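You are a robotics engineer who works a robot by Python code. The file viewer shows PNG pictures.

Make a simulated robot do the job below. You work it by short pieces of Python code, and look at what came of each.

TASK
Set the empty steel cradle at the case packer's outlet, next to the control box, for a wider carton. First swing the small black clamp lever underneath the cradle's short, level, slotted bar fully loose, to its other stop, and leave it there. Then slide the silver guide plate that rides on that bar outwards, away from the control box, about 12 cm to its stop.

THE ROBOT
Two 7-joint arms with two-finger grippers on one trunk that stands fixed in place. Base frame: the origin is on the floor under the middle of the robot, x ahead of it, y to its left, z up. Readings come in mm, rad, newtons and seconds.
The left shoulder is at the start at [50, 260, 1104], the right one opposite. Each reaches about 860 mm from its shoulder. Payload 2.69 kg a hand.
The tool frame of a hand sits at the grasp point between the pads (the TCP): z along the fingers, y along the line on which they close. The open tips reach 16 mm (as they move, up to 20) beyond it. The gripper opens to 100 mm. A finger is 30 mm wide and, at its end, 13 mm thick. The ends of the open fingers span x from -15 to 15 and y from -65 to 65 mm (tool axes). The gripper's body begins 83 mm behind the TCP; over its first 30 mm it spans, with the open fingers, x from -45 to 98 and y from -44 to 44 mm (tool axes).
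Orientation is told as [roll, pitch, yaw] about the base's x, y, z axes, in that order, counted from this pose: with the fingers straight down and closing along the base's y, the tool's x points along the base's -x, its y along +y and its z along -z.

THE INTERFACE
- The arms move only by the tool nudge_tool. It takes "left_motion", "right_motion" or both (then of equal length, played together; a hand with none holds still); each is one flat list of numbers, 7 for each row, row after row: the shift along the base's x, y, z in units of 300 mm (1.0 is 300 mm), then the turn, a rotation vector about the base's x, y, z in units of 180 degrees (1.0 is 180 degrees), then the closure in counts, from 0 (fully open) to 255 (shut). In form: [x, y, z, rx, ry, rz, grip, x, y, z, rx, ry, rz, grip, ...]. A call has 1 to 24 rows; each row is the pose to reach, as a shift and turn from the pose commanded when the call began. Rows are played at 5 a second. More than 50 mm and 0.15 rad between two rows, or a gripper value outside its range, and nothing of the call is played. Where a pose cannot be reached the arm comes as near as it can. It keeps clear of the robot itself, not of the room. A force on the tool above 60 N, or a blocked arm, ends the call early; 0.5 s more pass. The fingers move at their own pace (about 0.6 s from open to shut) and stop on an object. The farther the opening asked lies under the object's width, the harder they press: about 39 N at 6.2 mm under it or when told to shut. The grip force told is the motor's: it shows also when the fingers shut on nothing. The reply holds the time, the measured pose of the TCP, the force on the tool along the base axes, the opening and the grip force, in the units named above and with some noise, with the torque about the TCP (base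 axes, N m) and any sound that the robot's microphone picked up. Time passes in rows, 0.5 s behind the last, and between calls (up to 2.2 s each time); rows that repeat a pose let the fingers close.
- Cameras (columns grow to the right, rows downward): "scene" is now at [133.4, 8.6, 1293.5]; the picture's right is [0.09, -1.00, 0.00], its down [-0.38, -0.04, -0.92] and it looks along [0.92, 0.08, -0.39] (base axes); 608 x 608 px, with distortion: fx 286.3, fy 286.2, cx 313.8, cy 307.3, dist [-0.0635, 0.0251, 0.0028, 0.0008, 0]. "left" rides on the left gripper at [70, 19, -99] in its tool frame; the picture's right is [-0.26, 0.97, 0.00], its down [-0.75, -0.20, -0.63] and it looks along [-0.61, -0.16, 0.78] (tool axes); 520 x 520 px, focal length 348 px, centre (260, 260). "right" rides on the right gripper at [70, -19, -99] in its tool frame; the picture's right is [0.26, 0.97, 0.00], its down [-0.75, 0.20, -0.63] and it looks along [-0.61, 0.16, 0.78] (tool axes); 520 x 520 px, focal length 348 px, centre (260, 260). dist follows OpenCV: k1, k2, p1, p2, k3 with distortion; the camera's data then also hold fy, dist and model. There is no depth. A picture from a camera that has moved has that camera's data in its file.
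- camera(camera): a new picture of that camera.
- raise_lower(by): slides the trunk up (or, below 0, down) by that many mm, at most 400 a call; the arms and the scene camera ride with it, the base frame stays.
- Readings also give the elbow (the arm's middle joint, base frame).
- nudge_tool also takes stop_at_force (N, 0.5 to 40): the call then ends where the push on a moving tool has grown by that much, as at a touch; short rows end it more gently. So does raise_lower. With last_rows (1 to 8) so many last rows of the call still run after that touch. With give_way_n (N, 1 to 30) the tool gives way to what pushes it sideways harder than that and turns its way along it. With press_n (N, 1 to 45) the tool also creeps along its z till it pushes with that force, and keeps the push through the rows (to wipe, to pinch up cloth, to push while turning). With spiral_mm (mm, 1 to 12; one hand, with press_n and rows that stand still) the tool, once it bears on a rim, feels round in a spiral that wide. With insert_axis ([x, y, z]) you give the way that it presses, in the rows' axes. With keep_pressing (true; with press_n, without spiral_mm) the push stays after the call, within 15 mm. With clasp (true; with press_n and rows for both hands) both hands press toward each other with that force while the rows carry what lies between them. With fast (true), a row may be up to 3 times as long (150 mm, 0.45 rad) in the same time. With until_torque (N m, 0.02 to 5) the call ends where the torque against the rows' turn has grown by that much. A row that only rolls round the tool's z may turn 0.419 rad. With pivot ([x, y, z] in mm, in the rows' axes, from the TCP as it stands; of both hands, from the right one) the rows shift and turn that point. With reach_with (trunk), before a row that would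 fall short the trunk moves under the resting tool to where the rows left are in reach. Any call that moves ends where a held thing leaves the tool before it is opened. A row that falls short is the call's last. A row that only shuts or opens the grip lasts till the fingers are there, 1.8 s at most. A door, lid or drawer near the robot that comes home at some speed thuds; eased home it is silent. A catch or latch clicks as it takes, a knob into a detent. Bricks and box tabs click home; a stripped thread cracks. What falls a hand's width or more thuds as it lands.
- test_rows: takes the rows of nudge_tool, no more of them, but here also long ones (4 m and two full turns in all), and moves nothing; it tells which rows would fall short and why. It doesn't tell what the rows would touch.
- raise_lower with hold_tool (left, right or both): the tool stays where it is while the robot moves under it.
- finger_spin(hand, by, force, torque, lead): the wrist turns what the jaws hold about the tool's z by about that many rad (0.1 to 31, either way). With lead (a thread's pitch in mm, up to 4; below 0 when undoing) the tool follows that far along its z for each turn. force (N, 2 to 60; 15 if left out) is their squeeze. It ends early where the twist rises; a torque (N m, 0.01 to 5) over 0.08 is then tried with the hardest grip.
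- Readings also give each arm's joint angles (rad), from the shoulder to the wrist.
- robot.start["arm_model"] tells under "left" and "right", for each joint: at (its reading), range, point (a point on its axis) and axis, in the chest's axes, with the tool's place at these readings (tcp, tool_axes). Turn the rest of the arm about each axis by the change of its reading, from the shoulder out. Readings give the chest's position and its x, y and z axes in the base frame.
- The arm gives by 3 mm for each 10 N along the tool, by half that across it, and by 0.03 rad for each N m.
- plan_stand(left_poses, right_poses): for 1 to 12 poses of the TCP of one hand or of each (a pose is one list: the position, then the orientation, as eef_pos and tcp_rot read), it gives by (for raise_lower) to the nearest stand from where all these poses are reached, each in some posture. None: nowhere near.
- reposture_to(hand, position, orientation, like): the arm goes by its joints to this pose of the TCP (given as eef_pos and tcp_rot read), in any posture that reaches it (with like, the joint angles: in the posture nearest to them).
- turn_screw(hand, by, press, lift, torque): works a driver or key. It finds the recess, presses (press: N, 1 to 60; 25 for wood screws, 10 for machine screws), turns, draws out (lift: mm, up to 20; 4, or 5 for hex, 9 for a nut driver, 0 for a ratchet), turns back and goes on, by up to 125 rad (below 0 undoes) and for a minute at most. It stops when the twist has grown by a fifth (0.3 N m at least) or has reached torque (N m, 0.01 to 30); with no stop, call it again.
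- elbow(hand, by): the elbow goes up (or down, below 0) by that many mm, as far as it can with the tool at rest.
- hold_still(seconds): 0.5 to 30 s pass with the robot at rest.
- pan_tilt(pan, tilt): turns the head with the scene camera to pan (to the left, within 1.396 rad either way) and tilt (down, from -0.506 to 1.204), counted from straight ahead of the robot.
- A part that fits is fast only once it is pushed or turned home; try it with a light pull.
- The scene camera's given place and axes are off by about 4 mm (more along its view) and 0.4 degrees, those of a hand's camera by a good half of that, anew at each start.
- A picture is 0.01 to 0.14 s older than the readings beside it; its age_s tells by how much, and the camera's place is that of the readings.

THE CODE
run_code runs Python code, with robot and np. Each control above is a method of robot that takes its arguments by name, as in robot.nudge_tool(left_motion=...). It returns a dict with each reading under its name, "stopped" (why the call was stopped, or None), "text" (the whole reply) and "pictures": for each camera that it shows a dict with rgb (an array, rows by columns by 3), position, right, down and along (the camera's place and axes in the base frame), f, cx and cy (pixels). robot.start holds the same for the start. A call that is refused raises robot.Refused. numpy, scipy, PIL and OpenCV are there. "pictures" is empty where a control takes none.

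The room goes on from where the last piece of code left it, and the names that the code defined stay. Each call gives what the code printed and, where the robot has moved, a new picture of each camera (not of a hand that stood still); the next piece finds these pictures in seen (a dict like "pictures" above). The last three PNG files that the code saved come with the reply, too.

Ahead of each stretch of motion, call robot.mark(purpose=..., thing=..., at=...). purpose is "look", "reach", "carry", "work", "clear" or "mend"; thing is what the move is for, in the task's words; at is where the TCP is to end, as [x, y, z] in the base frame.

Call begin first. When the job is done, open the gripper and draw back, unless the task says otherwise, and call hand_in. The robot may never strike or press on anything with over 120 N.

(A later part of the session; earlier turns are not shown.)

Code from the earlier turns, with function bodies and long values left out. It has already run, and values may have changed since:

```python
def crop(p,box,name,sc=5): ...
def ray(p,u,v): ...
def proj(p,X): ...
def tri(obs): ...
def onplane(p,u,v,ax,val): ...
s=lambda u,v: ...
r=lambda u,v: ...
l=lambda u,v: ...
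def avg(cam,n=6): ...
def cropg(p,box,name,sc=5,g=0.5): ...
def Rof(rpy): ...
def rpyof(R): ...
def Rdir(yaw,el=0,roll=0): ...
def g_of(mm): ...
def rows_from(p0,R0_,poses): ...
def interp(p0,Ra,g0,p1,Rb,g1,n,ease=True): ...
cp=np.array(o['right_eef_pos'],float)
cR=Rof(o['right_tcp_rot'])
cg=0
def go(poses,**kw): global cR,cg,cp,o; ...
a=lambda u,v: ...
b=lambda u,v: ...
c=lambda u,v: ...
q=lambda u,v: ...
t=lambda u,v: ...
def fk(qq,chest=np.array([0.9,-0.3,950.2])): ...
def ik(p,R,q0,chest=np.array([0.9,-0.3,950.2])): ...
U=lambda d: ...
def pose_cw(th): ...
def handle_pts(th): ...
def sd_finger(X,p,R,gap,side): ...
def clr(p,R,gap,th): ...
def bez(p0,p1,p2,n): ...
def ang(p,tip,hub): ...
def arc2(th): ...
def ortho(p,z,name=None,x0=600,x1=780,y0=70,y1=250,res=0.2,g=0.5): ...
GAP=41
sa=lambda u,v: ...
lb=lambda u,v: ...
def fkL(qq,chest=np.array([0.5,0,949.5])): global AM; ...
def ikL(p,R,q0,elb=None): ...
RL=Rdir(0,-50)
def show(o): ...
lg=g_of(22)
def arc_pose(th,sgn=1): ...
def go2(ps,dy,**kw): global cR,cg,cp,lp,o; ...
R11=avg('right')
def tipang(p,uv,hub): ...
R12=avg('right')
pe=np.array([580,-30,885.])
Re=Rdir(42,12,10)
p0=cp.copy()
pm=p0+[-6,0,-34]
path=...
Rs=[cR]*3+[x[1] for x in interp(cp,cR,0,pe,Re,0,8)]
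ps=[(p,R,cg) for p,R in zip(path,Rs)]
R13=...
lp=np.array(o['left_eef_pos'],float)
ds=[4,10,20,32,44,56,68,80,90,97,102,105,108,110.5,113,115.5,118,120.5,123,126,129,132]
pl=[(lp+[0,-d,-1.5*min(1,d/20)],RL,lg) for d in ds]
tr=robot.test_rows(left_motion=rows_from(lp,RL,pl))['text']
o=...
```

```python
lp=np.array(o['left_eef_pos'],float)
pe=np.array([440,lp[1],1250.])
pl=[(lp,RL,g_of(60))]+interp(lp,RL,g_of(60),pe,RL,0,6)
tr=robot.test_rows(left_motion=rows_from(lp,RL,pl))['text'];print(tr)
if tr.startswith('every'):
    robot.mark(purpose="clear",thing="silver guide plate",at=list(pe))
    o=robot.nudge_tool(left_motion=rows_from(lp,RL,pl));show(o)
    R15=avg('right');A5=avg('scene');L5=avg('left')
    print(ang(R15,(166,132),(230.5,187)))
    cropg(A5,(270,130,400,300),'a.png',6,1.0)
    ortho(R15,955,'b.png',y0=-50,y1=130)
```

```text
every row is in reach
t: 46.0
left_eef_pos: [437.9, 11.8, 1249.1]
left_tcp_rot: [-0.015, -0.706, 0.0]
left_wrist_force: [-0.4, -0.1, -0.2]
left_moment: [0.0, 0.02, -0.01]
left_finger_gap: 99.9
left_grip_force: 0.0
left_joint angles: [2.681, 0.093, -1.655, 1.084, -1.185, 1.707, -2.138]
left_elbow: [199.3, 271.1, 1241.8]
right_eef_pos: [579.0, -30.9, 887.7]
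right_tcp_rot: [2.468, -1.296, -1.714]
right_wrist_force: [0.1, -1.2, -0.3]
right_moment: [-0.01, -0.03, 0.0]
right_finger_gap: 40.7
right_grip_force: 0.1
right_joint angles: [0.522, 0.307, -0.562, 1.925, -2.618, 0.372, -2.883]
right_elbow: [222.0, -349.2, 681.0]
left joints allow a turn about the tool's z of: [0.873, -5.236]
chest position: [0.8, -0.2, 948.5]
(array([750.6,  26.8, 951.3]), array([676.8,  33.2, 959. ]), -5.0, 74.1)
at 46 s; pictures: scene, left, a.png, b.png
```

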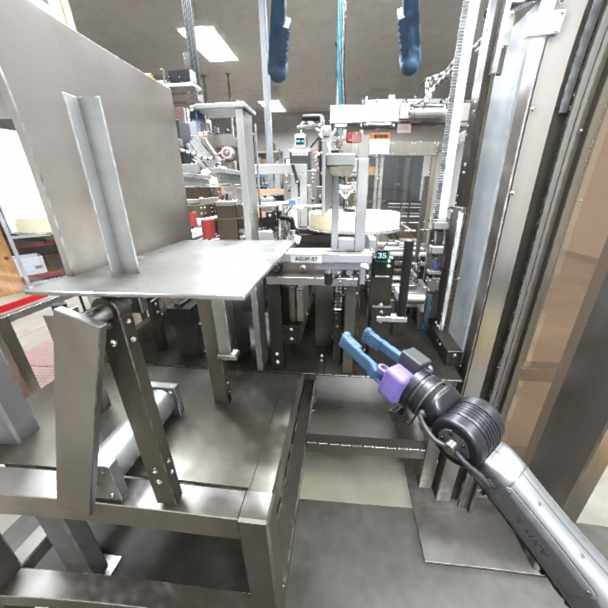

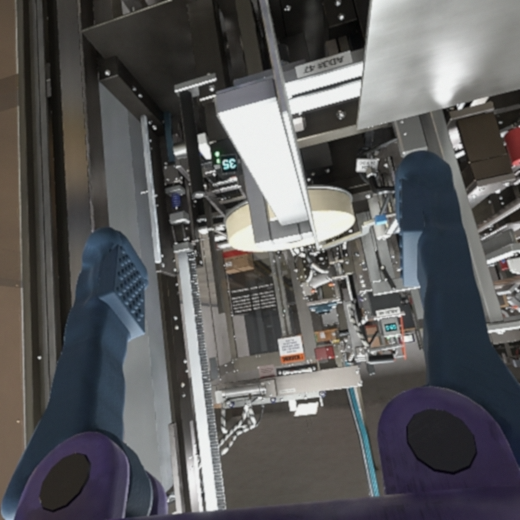

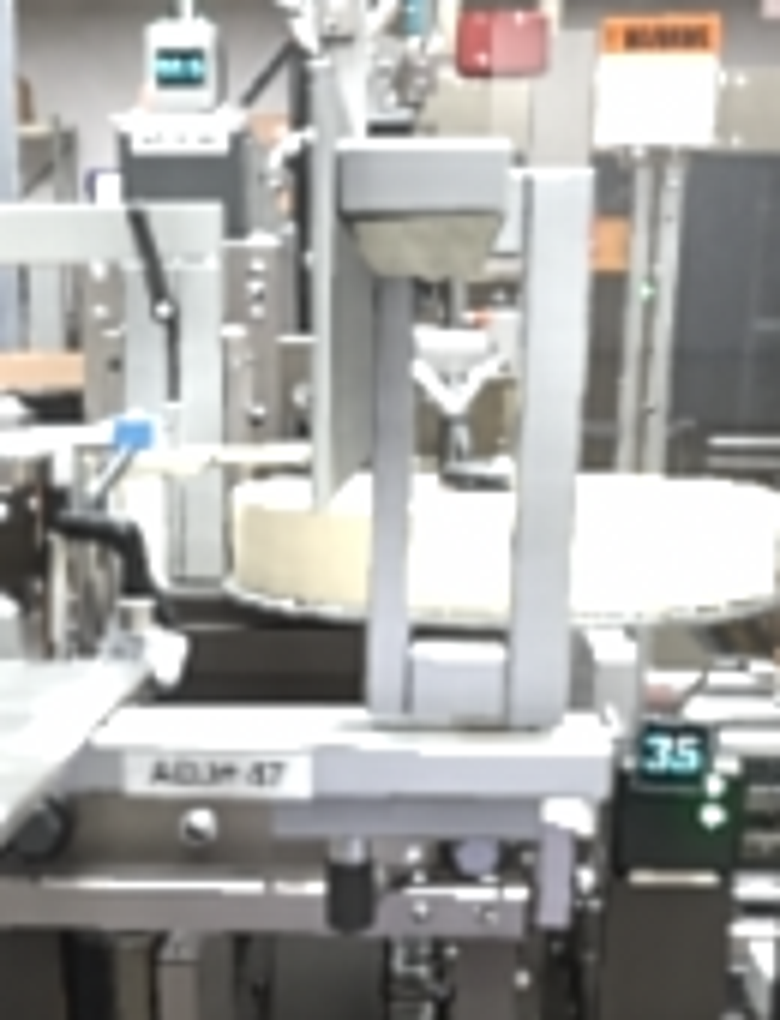

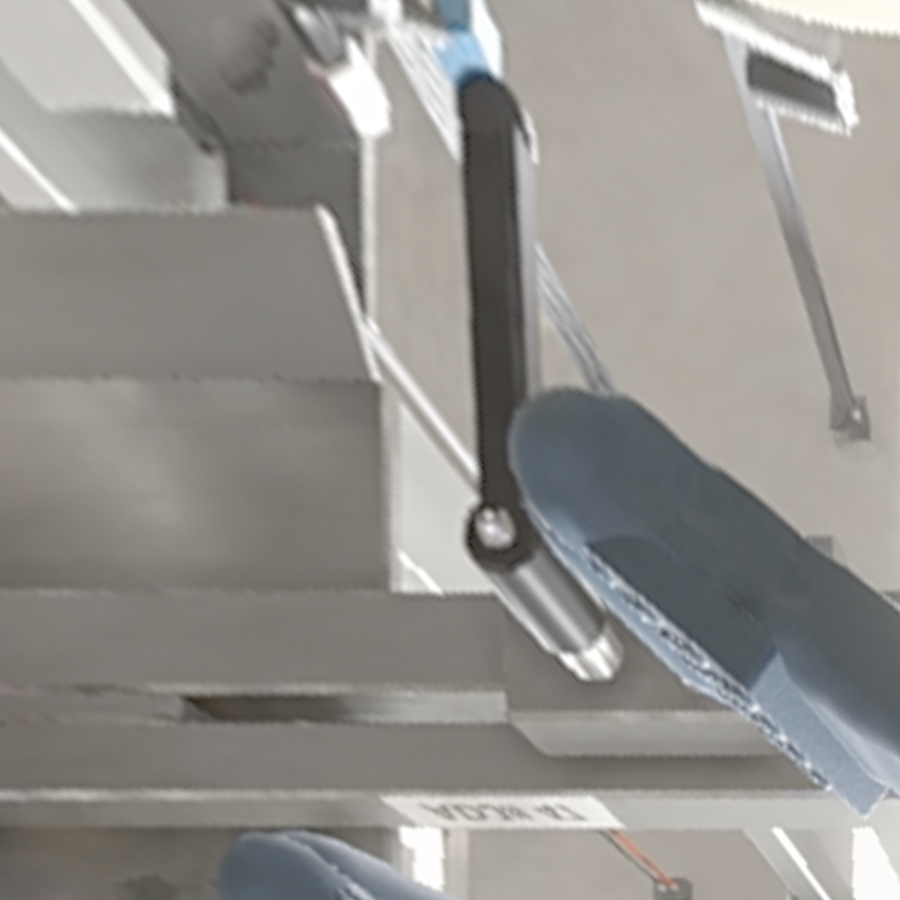

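Request:
hand_in()

```text
Handed in.
```

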